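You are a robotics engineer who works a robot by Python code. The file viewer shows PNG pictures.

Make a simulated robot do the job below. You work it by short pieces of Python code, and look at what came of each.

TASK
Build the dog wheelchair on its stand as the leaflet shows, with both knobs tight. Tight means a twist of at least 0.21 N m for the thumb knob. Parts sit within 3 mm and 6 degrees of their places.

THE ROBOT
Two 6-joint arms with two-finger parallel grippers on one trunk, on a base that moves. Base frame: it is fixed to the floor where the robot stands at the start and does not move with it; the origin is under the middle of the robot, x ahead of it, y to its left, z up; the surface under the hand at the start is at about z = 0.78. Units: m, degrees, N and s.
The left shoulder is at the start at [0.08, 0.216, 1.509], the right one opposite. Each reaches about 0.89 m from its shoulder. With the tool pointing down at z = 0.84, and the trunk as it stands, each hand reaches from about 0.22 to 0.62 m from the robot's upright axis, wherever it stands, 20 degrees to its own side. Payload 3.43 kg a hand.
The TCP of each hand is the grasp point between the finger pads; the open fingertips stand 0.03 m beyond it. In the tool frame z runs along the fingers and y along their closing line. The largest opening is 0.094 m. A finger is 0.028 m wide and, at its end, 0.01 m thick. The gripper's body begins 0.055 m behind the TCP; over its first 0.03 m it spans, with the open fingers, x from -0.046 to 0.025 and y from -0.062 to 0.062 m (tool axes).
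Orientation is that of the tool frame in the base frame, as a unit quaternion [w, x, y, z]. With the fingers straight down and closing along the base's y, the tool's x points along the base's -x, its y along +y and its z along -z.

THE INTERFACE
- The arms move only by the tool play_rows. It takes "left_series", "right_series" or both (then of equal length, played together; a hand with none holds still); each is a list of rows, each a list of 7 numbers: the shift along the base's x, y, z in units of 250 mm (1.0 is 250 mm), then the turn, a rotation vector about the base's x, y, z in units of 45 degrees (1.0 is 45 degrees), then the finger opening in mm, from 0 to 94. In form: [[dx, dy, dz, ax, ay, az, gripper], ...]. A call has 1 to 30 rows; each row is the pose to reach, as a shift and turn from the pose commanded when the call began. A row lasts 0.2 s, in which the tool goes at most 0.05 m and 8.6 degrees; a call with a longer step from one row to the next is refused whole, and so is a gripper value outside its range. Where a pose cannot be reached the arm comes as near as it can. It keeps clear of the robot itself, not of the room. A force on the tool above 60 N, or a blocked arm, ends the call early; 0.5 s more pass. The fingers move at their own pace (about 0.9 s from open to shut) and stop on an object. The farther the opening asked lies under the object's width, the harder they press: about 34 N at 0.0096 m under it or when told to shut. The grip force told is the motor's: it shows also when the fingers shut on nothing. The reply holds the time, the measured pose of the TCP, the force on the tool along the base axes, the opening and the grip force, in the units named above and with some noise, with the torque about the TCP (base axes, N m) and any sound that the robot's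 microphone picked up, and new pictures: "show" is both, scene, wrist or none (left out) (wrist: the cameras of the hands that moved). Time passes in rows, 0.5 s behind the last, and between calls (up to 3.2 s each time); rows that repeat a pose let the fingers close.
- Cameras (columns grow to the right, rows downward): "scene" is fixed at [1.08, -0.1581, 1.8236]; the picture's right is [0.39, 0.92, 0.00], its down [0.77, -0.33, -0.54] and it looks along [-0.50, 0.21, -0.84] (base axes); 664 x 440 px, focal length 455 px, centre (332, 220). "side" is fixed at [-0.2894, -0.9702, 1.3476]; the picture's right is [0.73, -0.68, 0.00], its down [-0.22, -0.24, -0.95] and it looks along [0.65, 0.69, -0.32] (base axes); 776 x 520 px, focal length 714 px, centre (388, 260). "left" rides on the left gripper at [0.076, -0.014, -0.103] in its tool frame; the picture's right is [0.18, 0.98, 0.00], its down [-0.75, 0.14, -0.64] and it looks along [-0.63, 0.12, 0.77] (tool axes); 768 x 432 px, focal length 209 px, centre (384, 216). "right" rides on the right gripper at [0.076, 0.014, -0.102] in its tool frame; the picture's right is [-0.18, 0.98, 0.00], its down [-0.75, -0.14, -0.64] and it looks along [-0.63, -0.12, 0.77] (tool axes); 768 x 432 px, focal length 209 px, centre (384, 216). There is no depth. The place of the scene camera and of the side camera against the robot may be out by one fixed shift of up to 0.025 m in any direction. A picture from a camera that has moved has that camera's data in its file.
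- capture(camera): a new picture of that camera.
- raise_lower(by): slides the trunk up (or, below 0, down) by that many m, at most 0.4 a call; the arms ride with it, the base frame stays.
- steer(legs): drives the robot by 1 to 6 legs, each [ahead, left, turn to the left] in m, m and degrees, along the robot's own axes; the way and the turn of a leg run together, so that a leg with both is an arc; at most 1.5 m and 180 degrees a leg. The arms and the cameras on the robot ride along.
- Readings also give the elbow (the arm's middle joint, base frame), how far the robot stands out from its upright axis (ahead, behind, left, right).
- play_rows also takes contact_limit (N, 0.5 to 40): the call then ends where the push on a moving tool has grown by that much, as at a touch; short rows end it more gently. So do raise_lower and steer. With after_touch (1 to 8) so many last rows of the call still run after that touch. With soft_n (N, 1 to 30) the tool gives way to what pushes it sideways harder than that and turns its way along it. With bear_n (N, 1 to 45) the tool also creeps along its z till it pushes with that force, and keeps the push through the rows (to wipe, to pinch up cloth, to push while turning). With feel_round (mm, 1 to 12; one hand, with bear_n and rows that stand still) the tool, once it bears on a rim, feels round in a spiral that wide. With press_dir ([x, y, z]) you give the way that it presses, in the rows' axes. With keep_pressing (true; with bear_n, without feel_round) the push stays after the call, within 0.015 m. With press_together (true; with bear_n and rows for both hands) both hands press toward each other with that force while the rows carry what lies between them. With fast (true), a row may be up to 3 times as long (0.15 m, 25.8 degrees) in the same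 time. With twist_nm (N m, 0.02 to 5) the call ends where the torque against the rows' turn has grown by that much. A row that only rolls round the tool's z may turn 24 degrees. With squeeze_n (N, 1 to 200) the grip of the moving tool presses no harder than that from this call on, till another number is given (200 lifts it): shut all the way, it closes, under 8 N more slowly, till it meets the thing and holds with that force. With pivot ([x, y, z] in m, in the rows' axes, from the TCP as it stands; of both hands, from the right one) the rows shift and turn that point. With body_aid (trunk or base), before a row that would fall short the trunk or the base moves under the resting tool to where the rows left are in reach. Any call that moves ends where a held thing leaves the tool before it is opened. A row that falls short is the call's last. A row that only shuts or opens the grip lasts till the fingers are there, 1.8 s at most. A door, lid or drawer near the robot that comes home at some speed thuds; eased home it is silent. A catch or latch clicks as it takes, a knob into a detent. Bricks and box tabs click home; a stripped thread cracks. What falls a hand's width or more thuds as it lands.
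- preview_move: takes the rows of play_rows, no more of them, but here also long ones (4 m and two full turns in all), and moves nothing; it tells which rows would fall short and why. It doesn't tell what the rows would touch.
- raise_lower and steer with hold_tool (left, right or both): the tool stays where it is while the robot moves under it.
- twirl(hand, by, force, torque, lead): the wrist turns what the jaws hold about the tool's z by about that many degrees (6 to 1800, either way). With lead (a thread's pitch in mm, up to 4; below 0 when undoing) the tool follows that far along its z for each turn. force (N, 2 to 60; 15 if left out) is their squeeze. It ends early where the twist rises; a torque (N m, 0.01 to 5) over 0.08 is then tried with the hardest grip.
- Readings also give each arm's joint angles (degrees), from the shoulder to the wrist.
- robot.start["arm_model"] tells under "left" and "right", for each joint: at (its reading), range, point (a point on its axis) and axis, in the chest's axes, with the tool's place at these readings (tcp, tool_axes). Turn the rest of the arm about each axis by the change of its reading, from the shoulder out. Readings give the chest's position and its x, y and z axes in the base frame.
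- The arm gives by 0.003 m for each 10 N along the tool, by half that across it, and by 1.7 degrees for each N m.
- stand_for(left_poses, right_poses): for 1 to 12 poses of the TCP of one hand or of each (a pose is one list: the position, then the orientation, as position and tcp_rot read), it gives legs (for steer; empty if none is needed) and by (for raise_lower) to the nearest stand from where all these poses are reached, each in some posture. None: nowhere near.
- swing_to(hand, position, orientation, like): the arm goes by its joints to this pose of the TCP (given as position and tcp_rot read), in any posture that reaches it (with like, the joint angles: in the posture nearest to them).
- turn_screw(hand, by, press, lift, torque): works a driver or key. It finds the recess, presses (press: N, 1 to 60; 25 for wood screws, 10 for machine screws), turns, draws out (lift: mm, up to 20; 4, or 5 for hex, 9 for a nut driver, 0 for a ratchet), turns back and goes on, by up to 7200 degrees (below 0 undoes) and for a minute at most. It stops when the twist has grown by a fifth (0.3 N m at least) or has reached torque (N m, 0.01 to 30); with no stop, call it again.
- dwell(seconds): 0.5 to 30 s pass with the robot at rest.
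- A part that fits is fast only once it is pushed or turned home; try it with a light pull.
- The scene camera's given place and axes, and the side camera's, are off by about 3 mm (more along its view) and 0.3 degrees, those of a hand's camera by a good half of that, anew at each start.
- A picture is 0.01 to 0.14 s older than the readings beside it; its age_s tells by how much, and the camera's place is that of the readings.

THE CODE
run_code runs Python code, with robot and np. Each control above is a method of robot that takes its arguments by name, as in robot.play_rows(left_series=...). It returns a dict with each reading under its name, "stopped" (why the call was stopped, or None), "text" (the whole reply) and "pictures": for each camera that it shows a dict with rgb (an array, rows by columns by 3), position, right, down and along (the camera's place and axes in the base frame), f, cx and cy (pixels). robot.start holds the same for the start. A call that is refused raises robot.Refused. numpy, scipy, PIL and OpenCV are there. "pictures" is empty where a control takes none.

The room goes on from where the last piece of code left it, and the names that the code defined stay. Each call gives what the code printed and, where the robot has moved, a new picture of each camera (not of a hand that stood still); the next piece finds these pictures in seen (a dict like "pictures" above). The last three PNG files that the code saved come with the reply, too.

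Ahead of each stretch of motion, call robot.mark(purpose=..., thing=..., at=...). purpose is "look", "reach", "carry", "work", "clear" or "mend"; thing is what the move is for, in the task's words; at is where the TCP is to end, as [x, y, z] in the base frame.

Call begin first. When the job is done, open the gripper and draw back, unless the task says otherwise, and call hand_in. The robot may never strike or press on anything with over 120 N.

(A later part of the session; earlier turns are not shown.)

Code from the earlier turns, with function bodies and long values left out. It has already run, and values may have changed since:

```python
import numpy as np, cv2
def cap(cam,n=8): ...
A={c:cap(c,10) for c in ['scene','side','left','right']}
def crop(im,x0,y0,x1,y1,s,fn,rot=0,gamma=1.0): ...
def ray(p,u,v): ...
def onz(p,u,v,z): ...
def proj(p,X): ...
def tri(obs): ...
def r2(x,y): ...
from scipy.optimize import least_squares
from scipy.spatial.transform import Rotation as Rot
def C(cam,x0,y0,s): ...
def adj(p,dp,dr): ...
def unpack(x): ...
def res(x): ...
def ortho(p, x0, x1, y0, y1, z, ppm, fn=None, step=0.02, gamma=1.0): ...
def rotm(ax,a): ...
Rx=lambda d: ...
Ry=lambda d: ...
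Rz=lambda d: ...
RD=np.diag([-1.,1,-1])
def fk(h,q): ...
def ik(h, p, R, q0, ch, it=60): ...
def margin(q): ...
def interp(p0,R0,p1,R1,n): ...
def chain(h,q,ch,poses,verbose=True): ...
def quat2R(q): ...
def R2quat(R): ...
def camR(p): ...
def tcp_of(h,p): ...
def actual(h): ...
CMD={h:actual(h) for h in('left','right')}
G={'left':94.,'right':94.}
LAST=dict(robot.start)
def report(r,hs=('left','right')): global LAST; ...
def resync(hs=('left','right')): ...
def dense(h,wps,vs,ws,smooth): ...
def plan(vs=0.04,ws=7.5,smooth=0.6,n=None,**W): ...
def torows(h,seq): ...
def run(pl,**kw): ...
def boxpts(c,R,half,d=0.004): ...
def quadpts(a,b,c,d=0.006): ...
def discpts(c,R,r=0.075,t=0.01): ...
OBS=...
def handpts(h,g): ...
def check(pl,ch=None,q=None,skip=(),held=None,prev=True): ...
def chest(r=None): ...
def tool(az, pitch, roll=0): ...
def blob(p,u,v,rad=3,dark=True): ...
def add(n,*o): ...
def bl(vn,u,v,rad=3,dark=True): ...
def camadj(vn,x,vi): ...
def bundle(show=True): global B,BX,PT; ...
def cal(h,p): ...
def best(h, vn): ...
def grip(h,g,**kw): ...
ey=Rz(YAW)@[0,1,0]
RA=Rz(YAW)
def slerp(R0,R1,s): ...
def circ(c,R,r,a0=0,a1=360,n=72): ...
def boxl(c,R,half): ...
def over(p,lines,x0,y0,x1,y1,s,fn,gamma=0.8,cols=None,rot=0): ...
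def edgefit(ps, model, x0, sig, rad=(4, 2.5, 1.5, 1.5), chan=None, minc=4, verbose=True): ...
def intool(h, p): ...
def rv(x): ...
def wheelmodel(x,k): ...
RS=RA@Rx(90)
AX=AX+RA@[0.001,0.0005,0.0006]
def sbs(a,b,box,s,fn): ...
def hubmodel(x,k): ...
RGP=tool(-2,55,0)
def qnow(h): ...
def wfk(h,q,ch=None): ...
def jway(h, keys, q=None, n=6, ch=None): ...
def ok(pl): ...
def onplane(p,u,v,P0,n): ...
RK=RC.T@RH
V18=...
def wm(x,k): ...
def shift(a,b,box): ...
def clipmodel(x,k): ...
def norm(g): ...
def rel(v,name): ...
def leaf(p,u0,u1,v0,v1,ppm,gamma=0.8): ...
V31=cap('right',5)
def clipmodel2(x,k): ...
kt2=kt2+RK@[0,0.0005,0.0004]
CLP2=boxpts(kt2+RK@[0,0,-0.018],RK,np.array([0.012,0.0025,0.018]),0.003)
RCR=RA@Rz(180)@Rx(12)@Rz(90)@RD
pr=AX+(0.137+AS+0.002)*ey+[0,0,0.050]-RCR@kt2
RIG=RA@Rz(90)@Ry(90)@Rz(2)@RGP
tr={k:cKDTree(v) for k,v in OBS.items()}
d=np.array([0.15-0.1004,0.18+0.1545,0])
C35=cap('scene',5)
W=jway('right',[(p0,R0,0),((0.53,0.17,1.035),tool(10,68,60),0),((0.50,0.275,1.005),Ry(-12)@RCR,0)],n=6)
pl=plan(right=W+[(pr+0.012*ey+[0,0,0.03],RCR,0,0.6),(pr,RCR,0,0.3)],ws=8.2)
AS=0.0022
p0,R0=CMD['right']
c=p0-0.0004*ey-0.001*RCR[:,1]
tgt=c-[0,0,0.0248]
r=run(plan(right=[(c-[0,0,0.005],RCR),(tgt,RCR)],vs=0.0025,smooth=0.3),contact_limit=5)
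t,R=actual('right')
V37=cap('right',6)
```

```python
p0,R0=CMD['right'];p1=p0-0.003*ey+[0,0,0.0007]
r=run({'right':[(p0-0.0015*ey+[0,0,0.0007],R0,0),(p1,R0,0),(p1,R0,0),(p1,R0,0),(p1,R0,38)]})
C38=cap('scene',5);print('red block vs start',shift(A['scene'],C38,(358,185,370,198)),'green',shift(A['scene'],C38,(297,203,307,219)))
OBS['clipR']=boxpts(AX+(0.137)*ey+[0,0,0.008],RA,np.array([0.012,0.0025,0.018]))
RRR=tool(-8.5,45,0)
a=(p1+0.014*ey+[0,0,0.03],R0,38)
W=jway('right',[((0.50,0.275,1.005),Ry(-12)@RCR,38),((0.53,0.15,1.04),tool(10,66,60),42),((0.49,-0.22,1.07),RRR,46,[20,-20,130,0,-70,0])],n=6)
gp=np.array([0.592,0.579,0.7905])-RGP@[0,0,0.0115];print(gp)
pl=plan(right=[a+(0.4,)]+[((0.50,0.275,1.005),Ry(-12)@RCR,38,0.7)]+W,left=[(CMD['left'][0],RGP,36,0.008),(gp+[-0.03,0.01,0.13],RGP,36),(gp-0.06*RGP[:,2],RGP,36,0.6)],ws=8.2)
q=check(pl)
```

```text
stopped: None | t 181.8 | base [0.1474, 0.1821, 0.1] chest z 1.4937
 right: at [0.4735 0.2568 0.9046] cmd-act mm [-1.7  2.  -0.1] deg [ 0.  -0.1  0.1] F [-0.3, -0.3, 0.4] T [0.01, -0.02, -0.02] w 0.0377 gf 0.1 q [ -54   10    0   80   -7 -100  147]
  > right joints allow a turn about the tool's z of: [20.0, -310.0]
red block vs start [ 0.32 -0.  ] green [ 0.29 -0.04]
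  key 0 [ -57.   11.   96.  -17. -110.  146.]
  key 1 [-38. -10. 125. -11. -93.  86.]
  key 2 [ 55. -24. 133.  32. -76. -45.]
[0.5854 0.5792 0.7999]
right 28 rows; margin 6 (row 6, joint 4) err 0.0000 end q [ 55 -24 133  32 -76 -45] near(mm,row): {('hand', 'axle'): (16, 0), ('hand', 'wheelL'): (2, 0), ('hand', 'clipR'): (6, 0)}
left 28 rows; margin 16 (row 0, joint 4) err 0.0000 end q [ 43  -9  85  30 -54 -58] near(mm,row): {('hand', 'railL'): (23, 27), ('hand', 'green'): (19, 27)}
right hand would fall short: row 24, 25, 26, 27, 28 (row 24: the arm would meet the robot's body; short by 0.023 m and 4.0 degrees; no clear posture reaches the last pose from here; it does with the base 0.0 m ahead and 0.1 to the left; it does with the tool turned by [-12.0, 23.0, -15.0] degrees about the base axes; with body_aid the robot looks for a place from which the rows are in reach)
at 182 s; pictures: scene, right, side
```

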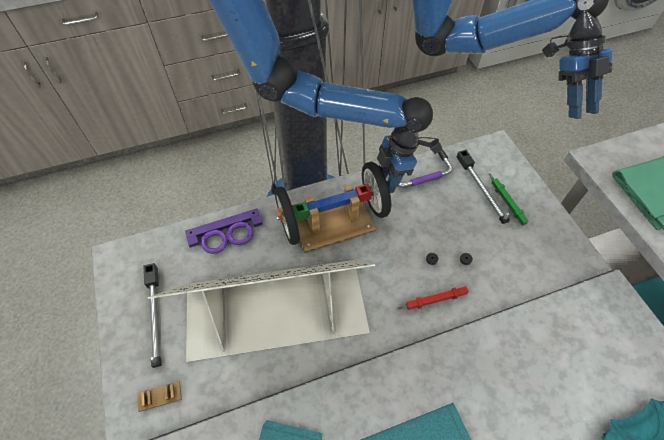

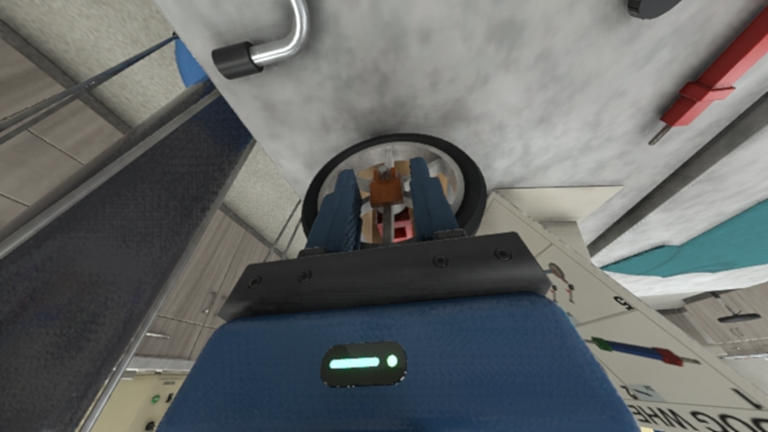

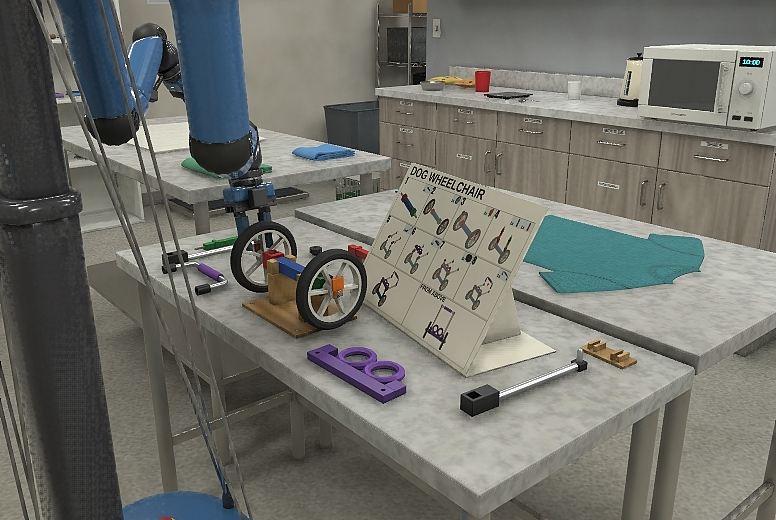

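```python
AS=0.0008
from PIL import Image
for c in ['scene','side','left']:
    p=cap(c,3)
    Image.fromarray(p['rgb']).resize((p['rgb'].shape[1]*2,p['rgb'].shape[0]*2),Image.LANCZOS).save(f'{c}_now.png')
print(CMD,G)
```

```text
{'left': (array([0.5922, 0.657 , 1.1099]), array([[-0.8278,  0.0429,  0.5594],
       [ 0.0302,  0.999 , -0.0318],
       [-0.5602, -0.0094, -0.8283]])), 'right': (array([0.4717, 0.2588, 0.9046]), array([[ 0.0563,  0.9983, -0.012 ],
       [ 0.9765, -0.0576, -0.2076],
       [-0.2079,  0.    , -0.9781]]))} {'left': 36.0, 'right': 38}
at 182 s; pictures: scene_now.png, side_now.png, left_now.png
```

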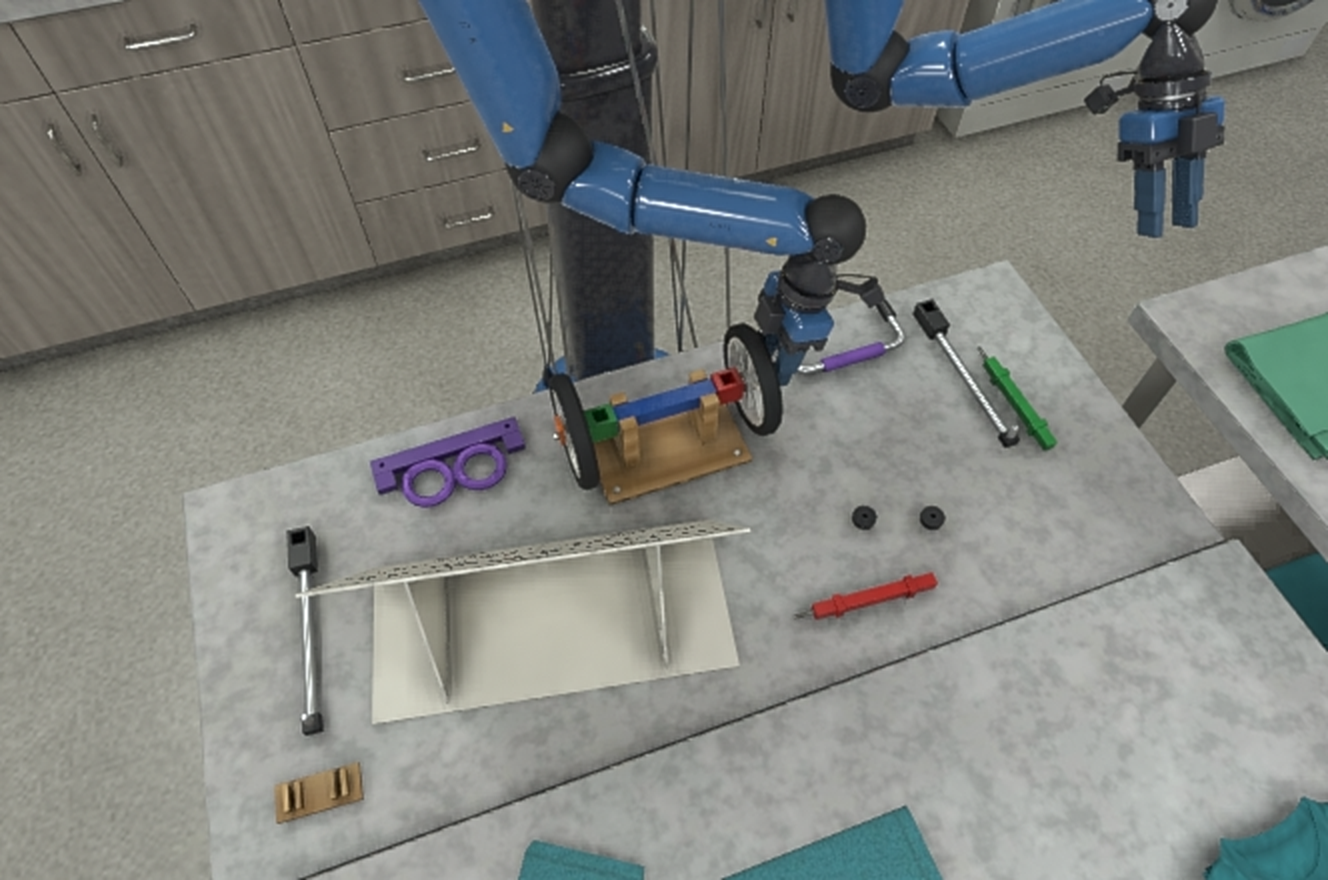

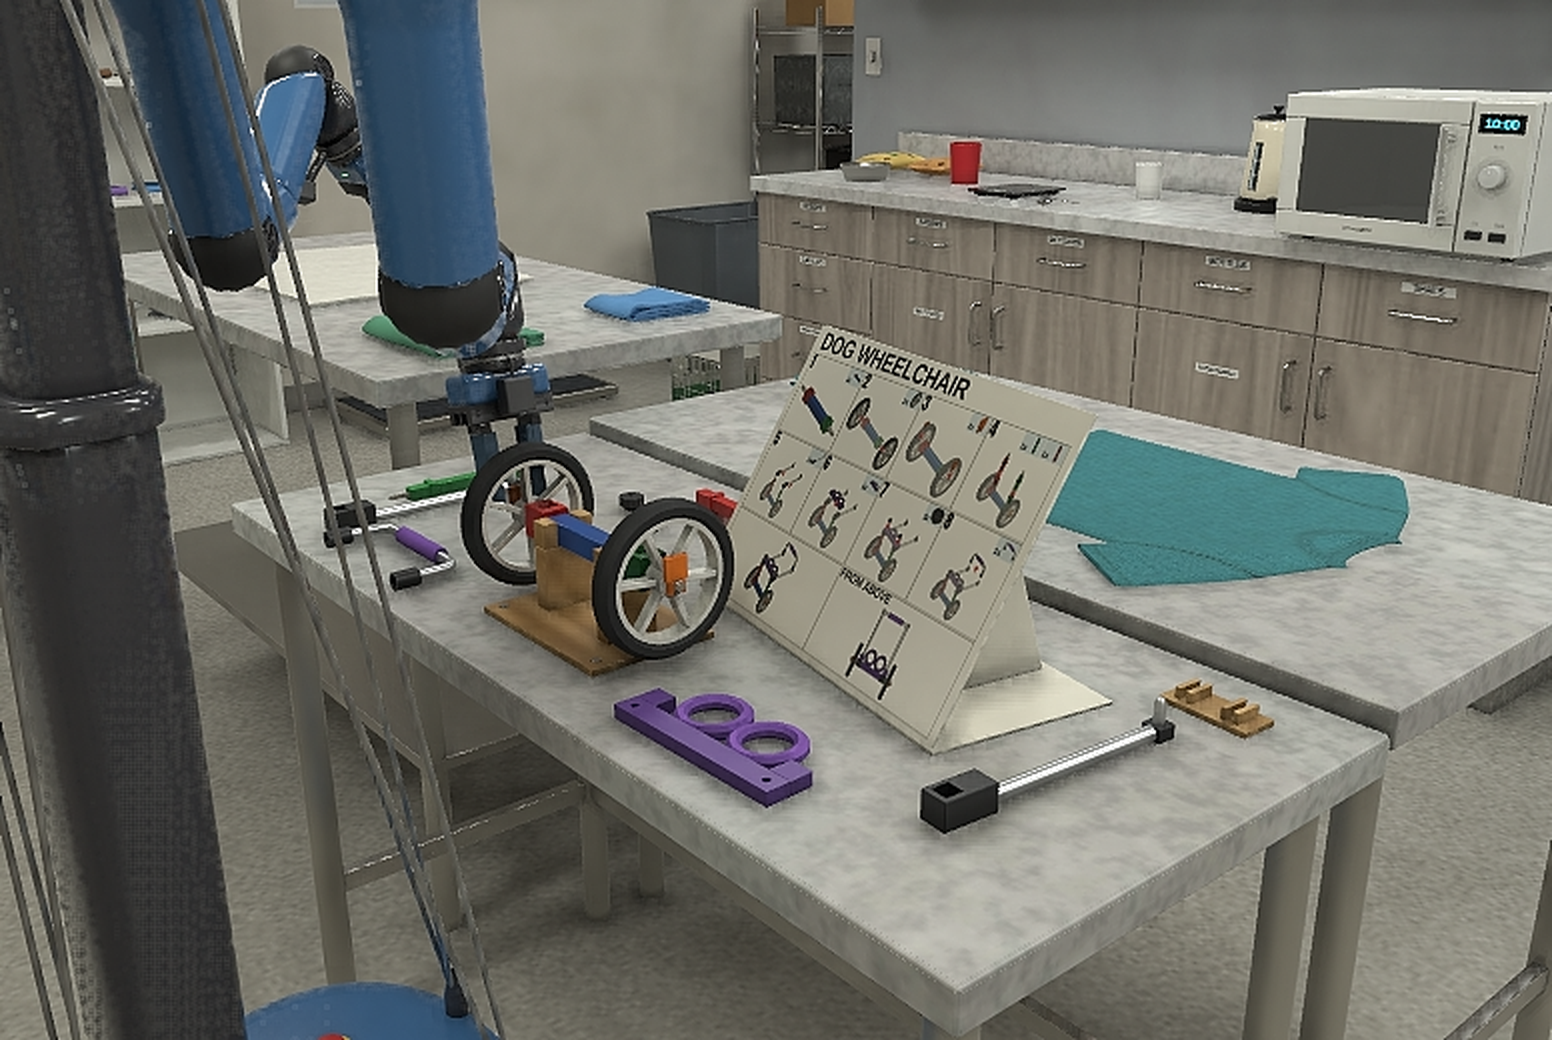

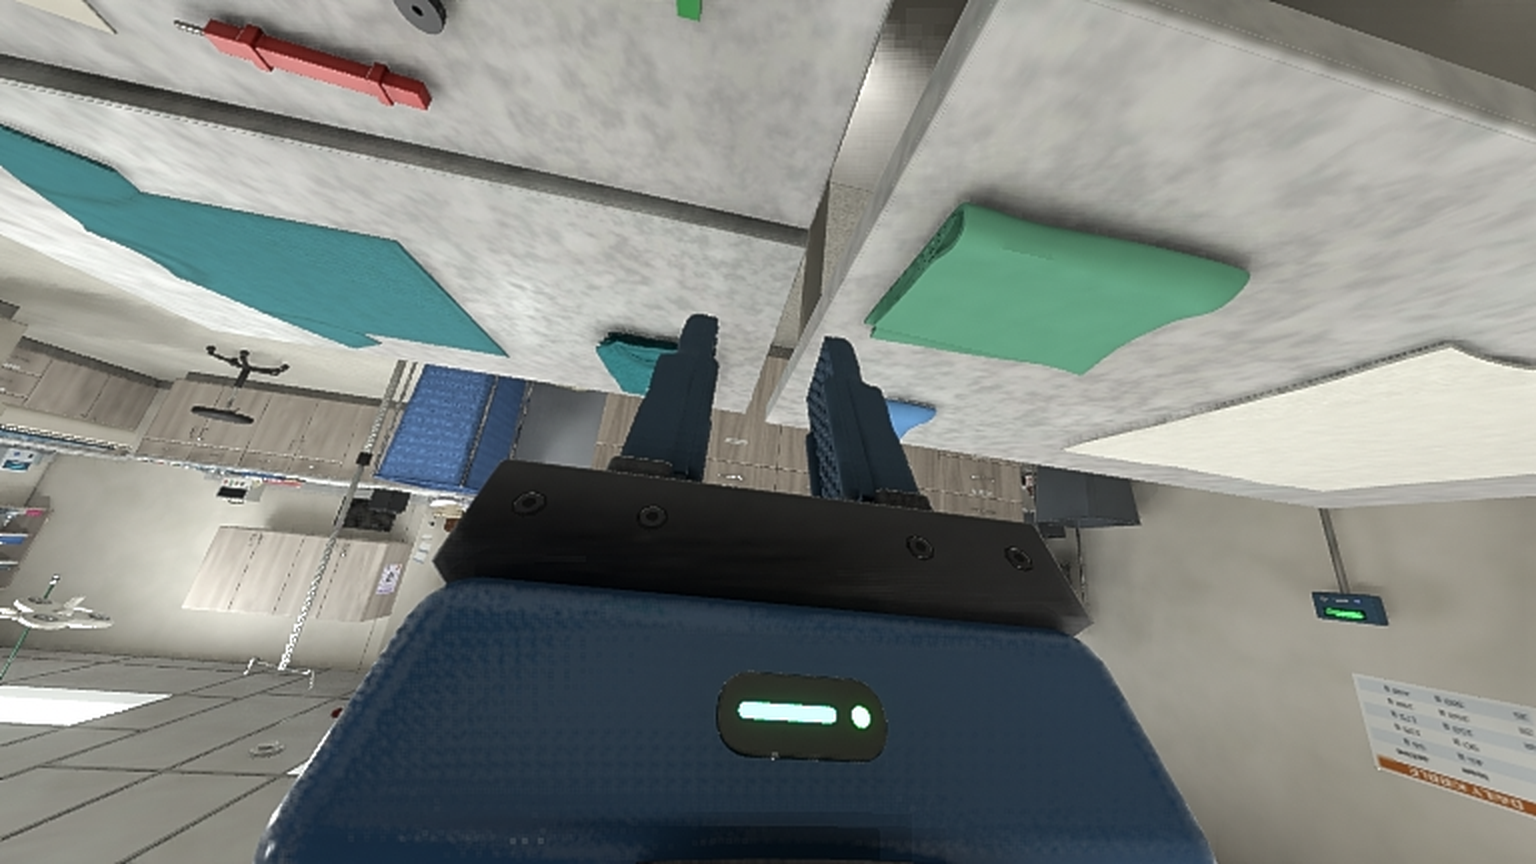

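```python
np.set_printoptions(precision=4,suppress=True,linewidth=200)
print(robot.start['text'][:1500])
resync()
ch0=chest();print(ch0,qnow('right'),qnow('left'))
for P_,R_ in [((0.56,-0.22,1.15),tool(-8.5,50,0)),((0.55,-0.28,1.15),tool(-20,55,0)),((0.54,-0.33,1.13),tool(-25,60,0)),((0.56,-0.2,1.15),tool(-8.5,40,0))]:
    q=chain('right',qnow('right'),ch0,[('a',(0.50,0.275,1.005),Ry(-12)@RCR),('b',(0.56,0.12,1.08),tool(10,60,60)),('park',P_,R_)])
    pl=plan(right=[(CMD['right'][0]+0.014*ey+[0,0,0.03],RCR,38),((0.50,0.275,1.005),Ry(-12)@RCR,38),((0.56,0.12,1.08),tool(10,60,60),45),(P_,R_,50)])
    ok(pl)
```

```text
clock: 0.0
left_position: [0.6054, 0.5458, 1.1223]
left_tcp_rot: [-0.001, 0.001, 1.0, 0.001]
left_ft_force: [0.0, -0.1, 0.6]
left_wrist_torque: [0.01, 0.0, 0.0]
left_grip_width: 0.0943
left_grasp_force: 0.1
left_joint angles: [32.3, 50.0, 0.0, 51.1, 0.0, -101.1, -32.3]
left_elbow: [0.3329, 0.3784, 1.3056]
right_position: [0.5185, -0.3682, 1.0744]
right_tcp_rot: [0.0, 0.0, 1.0, 0.0]
right_ft_force: [-0.8, 0.8, 0.3]
right_wrist_torque: [0.01, -0.02, -0.01]
right_grip_width: 0.0938
right_grasp_force: 0.1
right_joint angles: [19.2, 20.3, 0.0, 94.3, 0.0, -114.6, -19.2]
right_elbow: [0.2321, -0.2663, 1.1826]
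trunk travel left (down, up): [-0.84, 0.0]
robot x, y, heading: [0.0023, 0.0007, -0.2]
stands out: [0.657, 0.332, 0.609, 0.43]
chest position: [-0.0007, 0.0004, 1.5088]
chest axes: [[1.0, 0.0, -0.0003], [0.0, 1.0, 0.0], [0.0003, 0.0, 1.0]]
[0.1511 0.1808 1.4937 0.0115] [ -53.7    9.6   80.4   -6.6 -100.1  146.6] [ 47.    6.5 117.2  25.8 -99.2 -39.6]
right a          q [ -57   11   96  -17 -110  146] margin 5 err 0.000 elbow [0.29 0.05 1.15] wrist [0.46 0.32 1.2 ]
right b          q [-31 -10 130 -10 -92  78] margin 6 err 0.000 elbow [ 0.21 -0.05  1.13] wrist [0.46 0.1  1.26]
right park       q [ 40  -7 137  20 -94 -23] margin 5 err 0.000 elbow [ 0.23 -0.03  1.13] wrist [ 0.43 -0.2   1.31]
every row is in reach
right a          q [ -57   11   96  -17 -110  146] margin 5 err 0.000 elbow [0.29 0.05 1.15] wrist [0.46 0.32 1.2 ]
right b          q [-31 -10 130 -10 -92  78] margin 6 err 0.000 elbow [ 0.21 -0.05  1.13] wrist [0.46 0.1  1.26]
right park       q [  44   -1  133   14 -100  -18] margin 6 err 0.000 elbow [ 0.25 -0.06  1.13] wrist [ 0.44 -0.24  1.32]
every row is in reach
right a          q [ -57   11   96  -17 -110  146] margin 5 err 0.000 elbow [0.29 0.05 1.15] wrist [0.46 0.32 1.2 ]
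right b          q [-31 -10 130 -10 -92  78] margin 6 err 0.000 elbow [ 0.21 -0.05  1.13] wrist [0.46 0.1  1.26]
right park       q [  49    4  125   12 -101  -19] margin 8 err 0.000 elbow [ 0.27 -0.08  1.14] wrist [ 0.45 -0.29  1.31]
every row is in reach
right a          q [ -57   11   96  -17 -110  146] margin 5 err 0.000 elbow [0.29 0.05 1.15] wrist [0.46 0.32 1.2 ]
right b          q [-31 -10 130 -10 -92  78] margin 6 err 0.000 elbow [ 0.21 -0.05  1.13] wrist [0.46 0.1  1.26]
right park       q [ 39 -15 139  23 -79 -26] margin 5 err 0.000 elbow [0.18 0.   1.13] wrist [ 0.4  -0.18  1.28]
right hand would fall short: row 19, 20 (row 19: the arm would meet the robot's body; short by 0.028 m and 4.0 degrees; the last pose is in reach with the trunk moved by -0.05 m; with body_aid the robot looks for a place from which the rows are in reach)
at 182 s; pictures: scene, side
```

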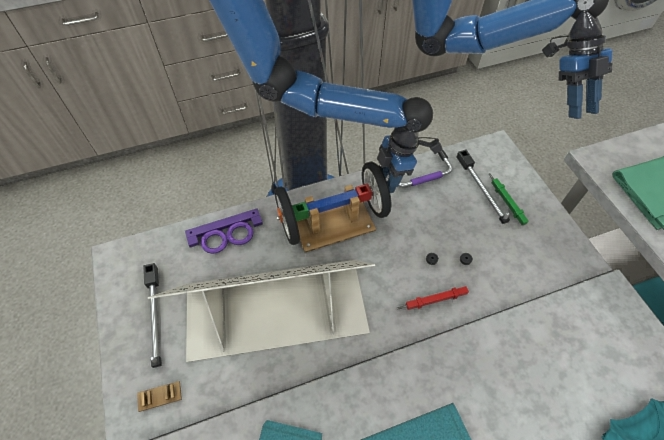

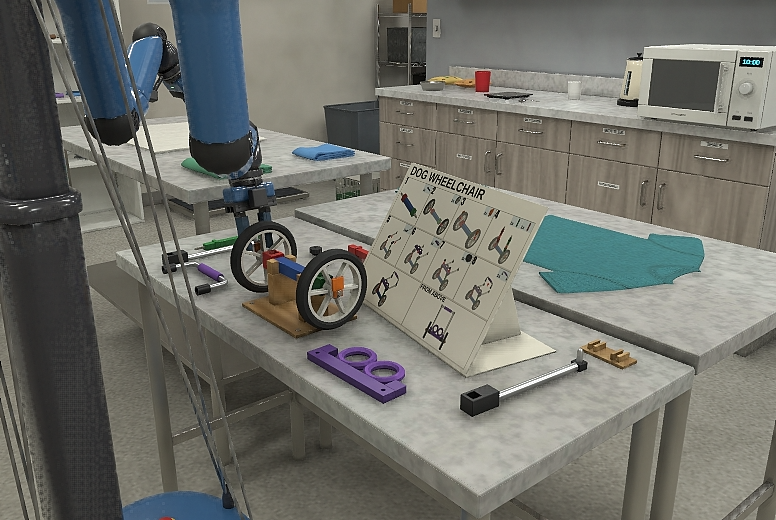

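```python
gsock=AX+(AS-0.085)*ey;rsock=AX+(AS+0.085)*ey;gsock[2]=rsock[2]=0.882;print(gsock,rsock)
print('RIG',RIG,'\nRGP',RGP)
RRP=Rz(-7)@Rz(90)@RD;RIR=RA@Rx(-90)@Rz(7)@RRP;print(RRP,RIR)
gp=np.array([0.590,0.579,0.812])
for zc in(1.494,1.40,1.35,1.33):
    ch=ch0.copy();ch[2]=zc;print('---',zc)
    q=chain('left',qnow('left'),ch,[('pre',gp-0.06*RGP[:,2],RGP),('g',gp,RGP),('lift',gp+[0,0,0.1],RGP),('mid',(0.52,0.3,1.05),slerp(RGP,RIG,0.5)),('over',gsock+[0,0.015,0.11],RIG),('in',gsock+[0,0.015,0.06],RIG),('back',gsock+[0,0.08,0.15],RIG),('mid',(0.65,0.2,1.0),slerp(RIG,RRP,0.6)),('rp',(0.765,0.19,0.88),RRP),('rg',(0.765,0.19,0.812),RRP),('up',(0.74,0.21,0.95),RRP),('mid',(0.6,0.25,1.06),slerp(RRP,RIR,0.6)),('over',rsock+[0,0.021,0.16],RIR),('in',rsock+[0,0.021,0.115],RIR),('out',rsock+[0,0.09,0.13],RIR)])
```

```text
[0.4591 0.0223 0.882 ] [0.4689 0.192  0.882 ]
RIG [[-0.033  -0.9983 -0.0472]
 [-0.5726  0.0576 -0.8178]
 [ 0.8192 -0.     -0.5736]] 
RGP [[-0.8187  0.0349  0.5732]
 [ 0.0286  0.9994 -0.02  ]
 [-0.5736  0.     -0.8192]]
[[-0.1219 -0.9925  0.    ]
 [-0.9925  0.1219  0.    ]
 [ 0.      0.     -1.    ]] [[-0.     -0.9983 -0.0576]
 [-0.      0.0576 -0.9983]
 [ 1.     -0.     -0.    ]]
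--- 1.494
left pre        q [ 42 -10  88  29 -55 -56] margin 19 err 0.000 elbow [0.21 0.38 1.13] wrist [0.44 0.58 1.03]
left g          q [ 38  -2  71  31 -45 -58] margin 57 err 0.000 elbow [0.25 0.41 1.13] wrist [0.47 0.58 0.98]
left lift       q [ 38  -7  95  25 -62 -46] margin 52 err 0.000 elbow [0.22 0.39 1.13] wrist [0.47 0.58 1.08]
left mid        q [  -5  -10  127   21 -108   54] margin 7 err 0.000 elbow [0.2  0.4  1.13] wrist [0.5  0.37 1.24]
left over       q [-39  -8 101  48 -64 115] margin 8 err 0.000 elbow [0.22 0.4  1.13] wrist [0.47 0.2  1.11]
left in         q [-39  -7  91  52 -58 107] margin 47 err 0.000 elbow [0.23 0.4  1.13] wrist [0.47 0.2  1.06]
left back       q [-28 -14 113  50 -76 113] margin 34 err 0.000 elbow [0.19 0.42 1.13] wrist [0.47 0.27 1.15]
left mid        q [-16  14  89  22 -98 104] margin 17 err 0.000 elbow [0.35 0.36 1.15] wrist [0.66 0.28 1.19]
left rp         q [-21  42  27   0 -68 104] margin 18 err 0.019 elbow [0.51 0.29 1.28] wrist [0.75 0.2  1.1 ]
left rg         q [-21  37  27   0 -63 104] margin 25 err 0.059 elbow [0.49 0.3  1.26] wrist [0.72 0.21 1.05]
left up         q [-20  33  54   0 -87 103] margin 19 err 0.050 elbow [0.44 0.32 1.21] wrist [0.74 0.21 1.16]
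left mid        q [   3    4  100   56 -104   97] margin 11 err 0.000 elbow [0.3  0.4  1.14] wrist [0.61 0.42 1.18]
left over       q [  5 -15  94  89 -98  80] margin 12 err 0.000 elbow [0.18 0.39 1.13] wrist [0.48 0.42 1.04]
left in         q [  5 -12  84  87 -98  71] margin 17 err 0.000 elbow [0.19 0.39 1.13] wrist [0.48 0.42 1.  ]
left out        q [  20  -11   85   84 -112   73] margin 3 err 0.000 elbow [0.2  0.39 1.13] wrist [0.48 0.49 1.01]
--- 1.4
left pre        q [ 42 -12 107  25 -70 -48] margin 18 err 0.000 elbow [0.2  0.37 1.04] wrist [0.44 0.58 1.03]
left g          q [ 38  -7  94  25 -61 -47] margin 41 err 0.000 elbow [0.22 0.39 1.04] wrist [0.47 0.58 0.98]
left lift       q [ 38  -8 112  22 -77 -39] margin 35 err 0.000 elbow [0.22 0.39 1.04] wrist [0.47 0.58 1.08]
left mid        q [  -5   -2  138   25 -126   63] margin -11 err 0.000 elbow [0.26 0.39 1.04] wrist [0.5  0.37 1.24]
left over       q [-39  -7 117  44 -75 128] margin -9 err 0.000 elbow [0.23 0.4  1.04] wrist [0.47 0.2  1.11]
left in         q [-39  -8 109  46 -69 121] margin 31 err 0.000 elbow [0.22 0.4  1.04] wrist [0.47 0.2  1.06]
left back       q [-28 -11 128  48 -88 126] margin 19 err 0.000 elbow [0.2  0.41 1.04] wrist [0.47 0.27 1.15]
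left mid        q [ -16   18  101   24 -113  111] margin 2 err 0.000 elbow [0.37 0.36 1.07] wrist [0.66 0.28 1.19]
left rp         q [-21  39  47   0 -86 104] margin 3 err 0.000 elbow [0.47 0.3  1.14] wrist [0.77 0.19 1.09]
left rg         q [-21  57  -2   0 -55 104] margin -4 err 0.005 elbow [0.51 0.29 1.2 ] wrist [0.76 0.19 1.02]
left up         q [-20  87 -47   0 -41 103] margin -49 err 0.000 elbow [0.57 0.27 1.42] wrist [0.74 0.21 1.16]
left mid        q [  3 100 -88  75 -56  14] margin -90 err 0.000 elbow [0.58 0.41 1.5 ] wrist [0.61 0.42 1.18]
left over       q [  5  75 -88  82 -88 -13] margin -92 err 0.000 elbow [0.59 0.43 1.34] wrist [0.48 0.42 1.04]
left in         q [  5  68 -80  82 -88 -11] margin -90 err 0.000 elbow [0.58 0.43 1.3 ] wrist [0.48 0.42 1.  ]
left out        q [ 20  71 -81  67 -86  -9] margin -83 err 0.000 elbow [0.56 0.52 1.32] wrist [0.48 0.49 1.01]
--- 1.35
left pre        q [ 42 -12 116  24 -78 -44] margin 17 err 0.000 elbow [0.2  0.37 0.99] wrist [0.44 0.58 1.03]
left g          q [ 38  -8 104  23 -69 -43] margin 32 err 0.000 elbow [0.22 0.39 0.99] wrist [0.47 0.58 0.98]
left lift       q [ 38  -6 120  22 -86 -36] margin 27 err 0.000 elbow [0.23 0.4  0.99] wrist [0.47 0.58 1.08]
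left mid        q [  -5    5  142   30 -136   69] margin -21 err 0.000 elbow [0.3  0.39 0.99] wrist [0.5  0.37 1.24]
left over       q [-39  -4 124  42 -82 134] margin -19 err 0.000 elbow [0.24 0.39 0.99] wrist [0.47 0.2  1.11]
left in         q [-39  -7 117  44 -75 128] margin 24 err 0.000 elbow [0.23 0.4  0.99] wrist [0.47 0.2  1.06]
left back       q [-28  -7 134  48 -94 134] margin 13 err 0.000 elbow [0.23 0.4  0.99] wrist [0.47 0.27 1.15]
left mid        q [ -16   21  106   25 -120  114] margin -5 err 0.000 elbow [0.39 0.35 1.03] wrist [0.66 0.28 1.19]
left rp         q [-21  38  58   0 -96 104] margin -4 err 0.000 elbow [0.47 0.31 1.09] wrist [0.77 0.19 1.09]
left rg         q [-21  41  41   0 -82 104] margin 20 err 0.000 elbow [0.48 0.3  1.1 ] wrist [0.77 0.19 1.02]
left up         q [ -20   34   78    0 -112  103] margin 3 err 0.000 elbow [0.45 0.32 1.07] wrist [0.74 0.21 1.16]
left mid        q [   3   13  117   64 -117  121] margin -5 err 0.000 elbow [0.35 0.4  1.  ] wrist [0.61 0.42 1.18]
left over       q [  5 -16 122  92 -98 106] margin -0 err 0.000 elbow [0.17 0.39 0.99] wrist [0.48 0.42 1.04]
left in         q [  5 -17 114  91 -98  98] margin 17 err 0.000 elbow [0.16 0.39 0.99] wrist [0.48 0.42 1.  ]
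left out        q [  20  -14  115   94 -113  102] margin 2 err 0.000 elbow [0.18 0.38 0.99] wrist [0.48 0.49 1.01]
--- 1.33
left pre        q [ 42 -11 119  24 -82 -42] margin 17 err 0.000 elbow [0.21 0.37 0.97] wrist [0.44 0.58 1.03]
left g          q [ 38  -8 107  23 -72 -41] margin 29 err 0.000 elbow [0.22 0.39 0.97] wrist [0.47 0.58 0.98]
left lift       q [ 38  -5 122  21 -89 -35] margin 25 err 0.000 elbow [0.24 0.4  0.97] wrist [0.47 0.58 1.08]
left mid        q [  -5    9  144   33 -140   73] margin -25 err 0.000 elbow [0.32 0.39 0.98] wrist [0.5  0.37 1.24]
left over       q [-39  -3 126  42 -85 137] margin -23 err 0.000 elbow [0.25 0.38 0.97] wrist [0.47 0.2  1.11]
left in         q [-39  -6 120  43 -78 130] margin 22 err 0.000 elbow [0.23 0.4  0.97] wrist [0.47 0.2  1.06]
left back       q [-28  -5 136  49 -97 137] margin 11 err 0.000 elbow [0.24 0.39 0.97] wrist [0.47 0.27 1.15]
left mid        q [ -16   23  107   26 -123  116] margin -8 err 0.000 elbow [0.4  0.35 1.01] wrist [0.66 0.28 1.19]
left rp         q [ -21   38   61    0 -100  104] margin -7 err 0.000 elbow [0.47 0.31 1.07] wrist [0.77 0.19 1.09]
left rg         q [-21  39  47   0 -87 104] margin 16 err 0.000 elbow [0.47 0.3  1.07] wrist [0.77 0.19 1.02]
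left up         q [ -20   35   80    0 -115  103] margin 0 err 0.000 elbow [0.45 0.31 1.06] wrist [0.74 0.21 1.16]
left mid        q [   3   14  119   66 -118  124] margin -7 err 0.000 elbow [0.36 0.4  0.99] wrist [0.61 0.42 1.18]
left over       q [  5 -15 125  93 -98 110] margin -2 err 0.000 elbow [0.17 0.39 0.97] wrist [0.48 0.42 1.04]
left in         q [  5 -17 118  92 -98 101] margin 17 err 0.000 elbow [0.16 0.39 0.97] wrist [0.48 0.42 1.  ]
left out        q [  20  -14  118   96 -112  105] margin 3 err 0.000 elbow [0.18 0.38 0.97] wrist [0.48 0.49 1.01]
at 182 s; pictures: none, as the robot has not moved
```

```python
gp=np.array([0.586,0.5792,0.8140])
PRK=(np.array([0.55,-0.29,1.14]),tool(-20,56,0))
pr_=CMD['right'][0]
pl=plan(right=[(pr_+0.014*ey+[0,0,0.03],RCR,38,0.5),((0.50,0.275,1.005),Ry(-12)@RCR,38),((0.56,0.12,1.08),tool(10,60,60),45),(PRK[0],PRK[1],50)],
        left=[(gp-0.05*RGP[:,2]+[0,0.01,0.06],RGP,36,0.5),(gp-0.05*RGP[:,2],RGP,36,0.3)])
check(pl)
```

```text
right 22 rows; margin 6 (row 4, joint 4) err 0.0000 end q [ 46   0 131  14 -99 -19] near(mm,row): {('hand', 'axle'): (19, 0), ('hand', 'wheelL'): (2, 0), ('hand', 'clipR'): (7, 0)}
left 22 rows; margin 17 (row 0, joint 4) err 0.0000 end q [ 42  -9  86  29 -54 -57] near(mm,row): {('hand', 'green'): (25, 21), ('hand', 'railL'): (29, 21)}
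every row is in reach
at 182 s; pictures: scene, side
```

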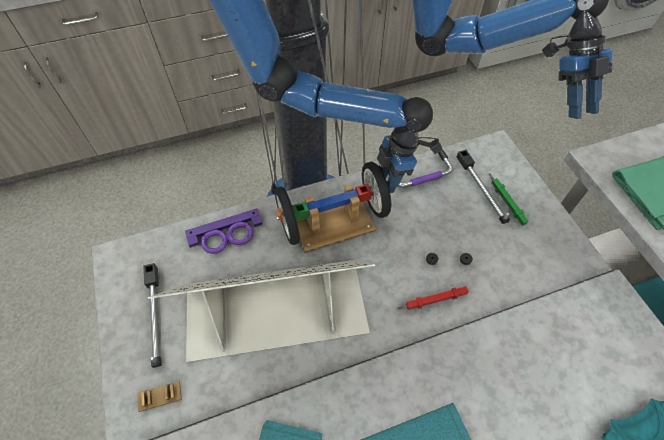

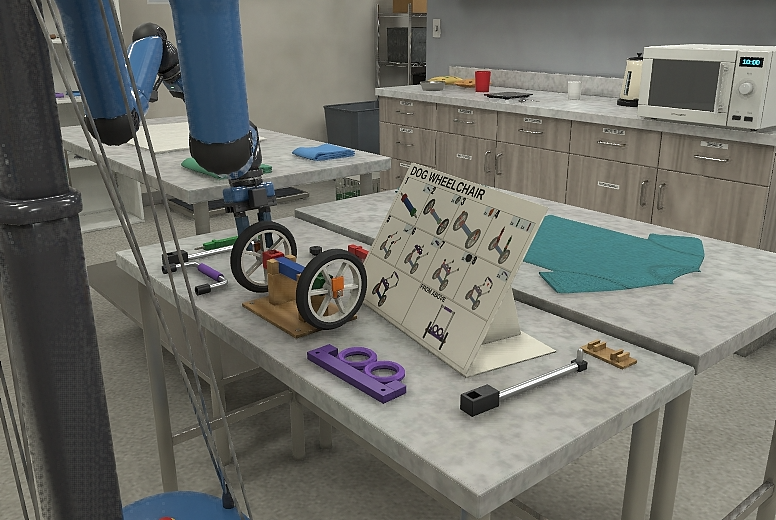

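```python
robot.mark(purpose='reach',thing='green post',at=[float(v) for v in gp])
r=run(pl)
V40=cap('left',4);C40=cap('scene',4)
c40=cal('left',V40)
def postboxes(foot,R):
    # R[:,2] = post axis from foot to stud
    out=[]
    for a,b,w in[(0,0.028,0.008),(0.028,0.037,0.011),(0.037,0.120,0.008),(0.120,0.129,0.011),(0.129,0.155,0.008),(0.155,0.181,0.0022)]:
        out.append((foot+R[:,2]*(a+b)/2,R,np.array([w,w,(b-a)/2])))
    return out
def postlines(foot,R): return [l for b in postboxes(foot,R) for l in boxl(*b)]
def postpts(foot,R): return np.concatenate([boxpts(*b) for b in postboxes(foot,R)])
Rg=Rz(-2)@Ry(-90)
fg=np.array([0.680,0.576,0.7905])
over(c40,postlines(fg,Rg),250,0,520,260,5,'g.png')
Image.fromarray(V40['rgb']).resize((1536,864),Image.LANCZOS).save('l.png')
```

```text
stopped: None | t 186.6 | base [0.1474, 0.1821, 0.1] chest z 1.4937
 right: at [ 0.5475 -0.2913  1.1387] cmd-act mm [2.5 1.3 1.3] deg [-0.1  0.1 -0.3] F [-0.6, -1.3, -1.0] T [0.03, -0.02, 0.01] w 0.0498 gf 0.1 q [ 46   0   0 130  15 -99 -20]
 left: at [0.5577 0.5774 0.8551] cmd-act mm [-0.3  2.8 -0.1] deg [-0.2 -0.1  0.1] F [0.1, 0.3, 0.5] T [0.0, 0.0, 0.01] w 0.0362 gf 0.0 q [ 41  -9   0  86  29 -54 -56]
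  > left joints allow a turn about the tool's z of: [110.0, -220.0]
  > right joints allow a turn about the tool's z of: [190.0, -150.0]
at 187 s; pictures: scene, right, left, side, g.png, l.png
```

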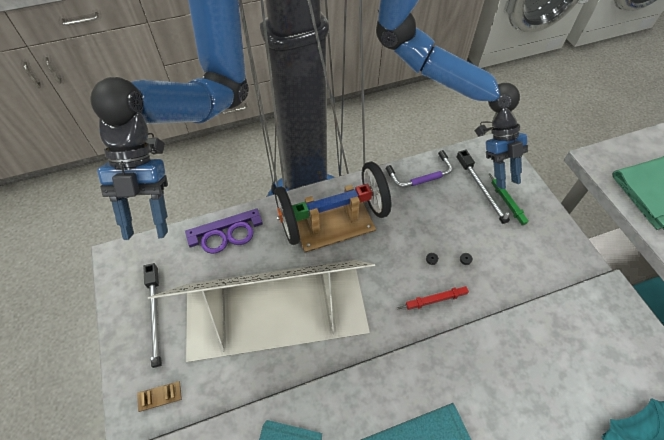

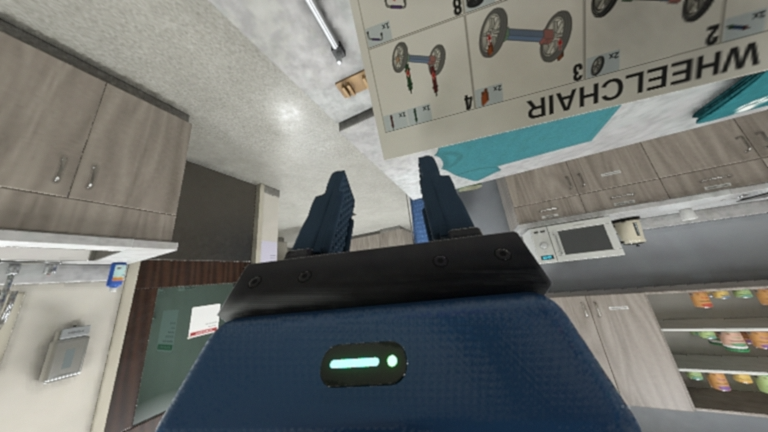

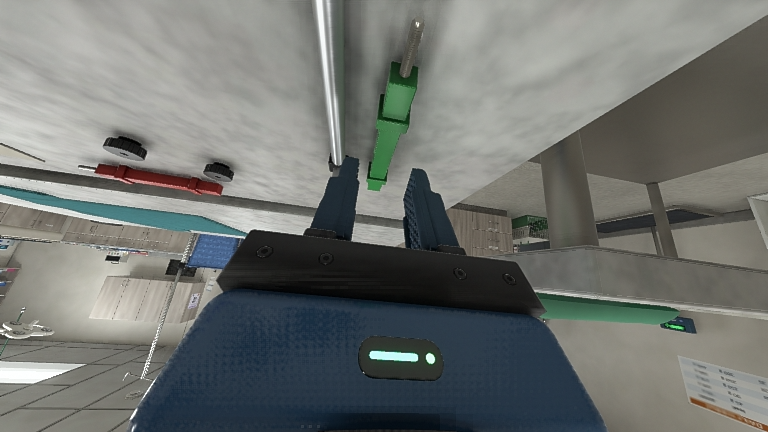

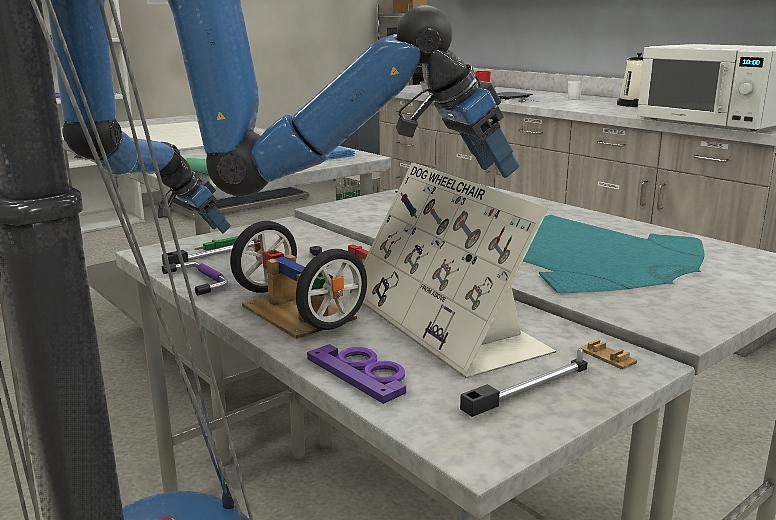

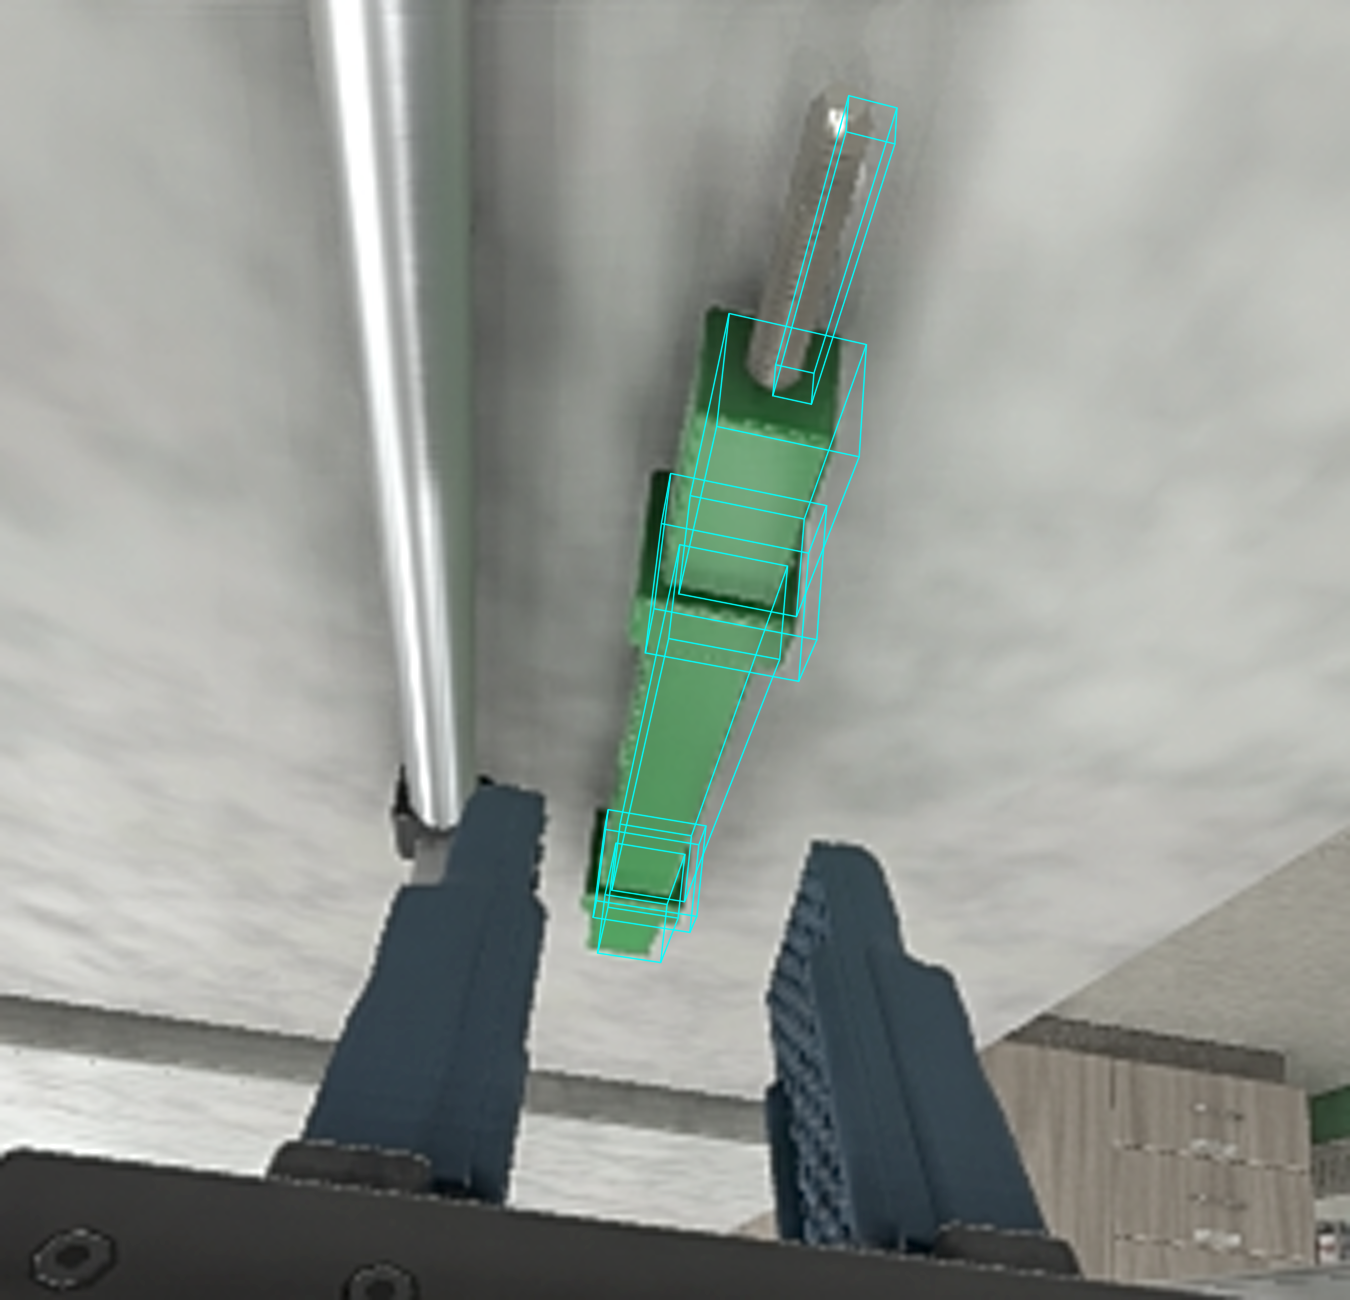

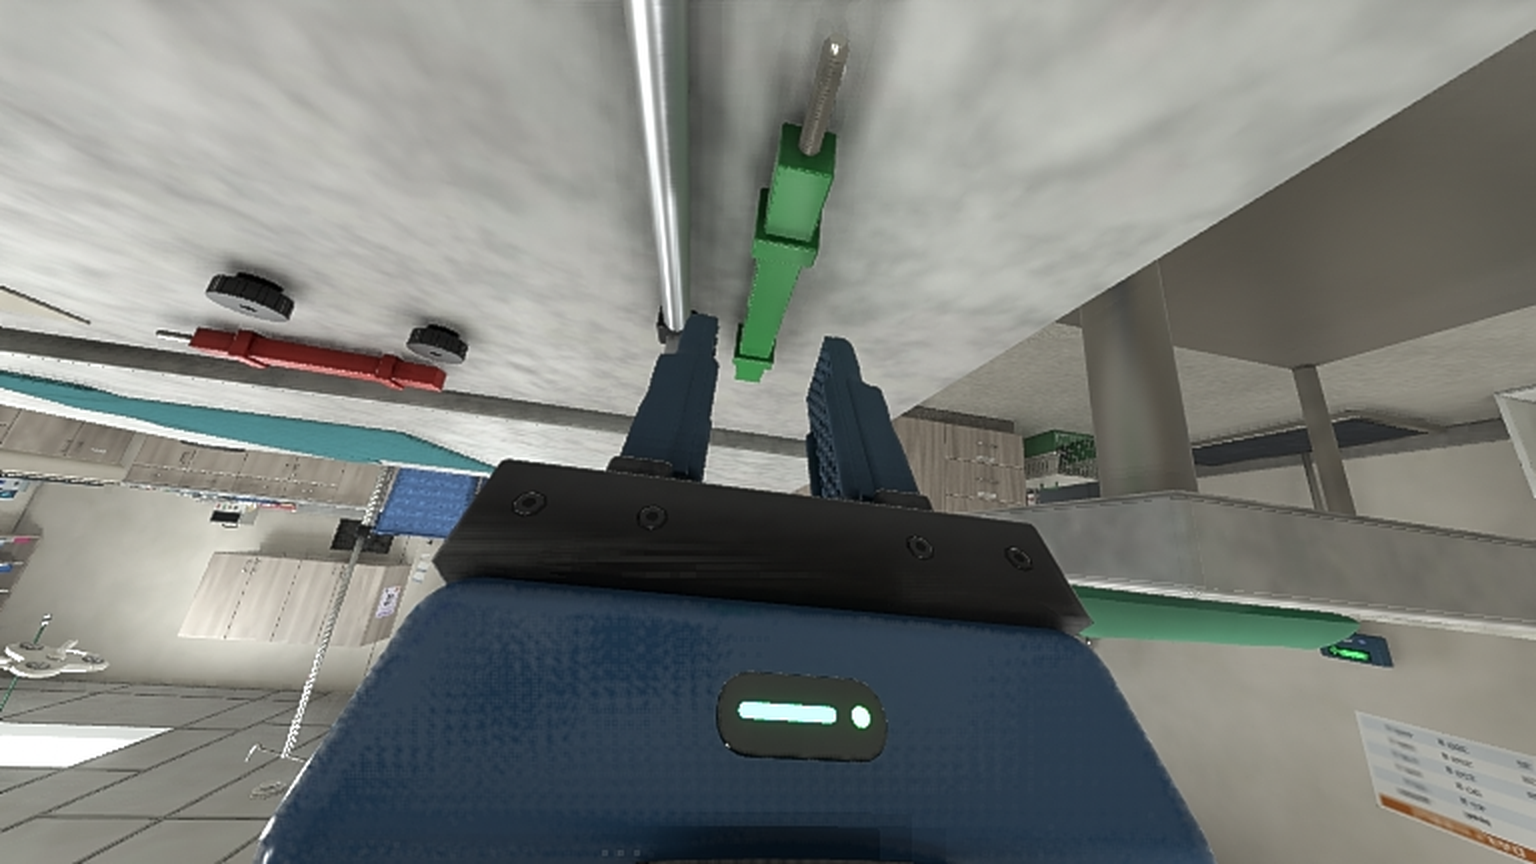

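```python
def actualN(h,n=8,v=False):
    T=[actual(h) for _ in range(n)]
    P_=np.array([t[0] for t in T]);Rs=Rot.from_matrix([t[1] for t in T]);Rm=Rs.mean()
    if v: print('std mm',P_.std(0)*1000,'deg',np.degrees((Rs*Rm.inv()).as_rotvec()).std(0))
    return P_.mean(0),Rm.as_matrix()
a_=actualN('left',10,True);print(a_[0],CMD['left'][0],LAST['left_position'])
print(tcp_of('left',V40)[0])
def seg(a,b,n=12): return np.linspace(a,b,n)
green=lambda f:f[...,1]-0.5*(f[...,0]+f[...,2])
def manual(cam,model,obs,x0,sig):
    x0=np.array(x0,float);sig=np.array(sig,float)
    f=lambda z:np.r_[z,((proj(cam,model(x0+z*sig))-obs)/0.4).ravel()]
    s=least_squares(f,0*x0,loss='soft_l1');print('resid px',np.round((s.fun[len(x0):]*0.4).reshape(-1,2),1).tolist());return x0+s.x*sig
crop(V40,355,10,445,200,7,'g.png',gamma=0.8)
```

```text
std mm [0. 0. 0.] deg [0. 0. 0.]
[0.5577 0.5774 0.8551] [0.5573 0.5802 0.855 ] [0.5596, 0.5789, 0.8559]
[0.5577 0.5774 0.8551]
at 187 s; pictures: g.png
```

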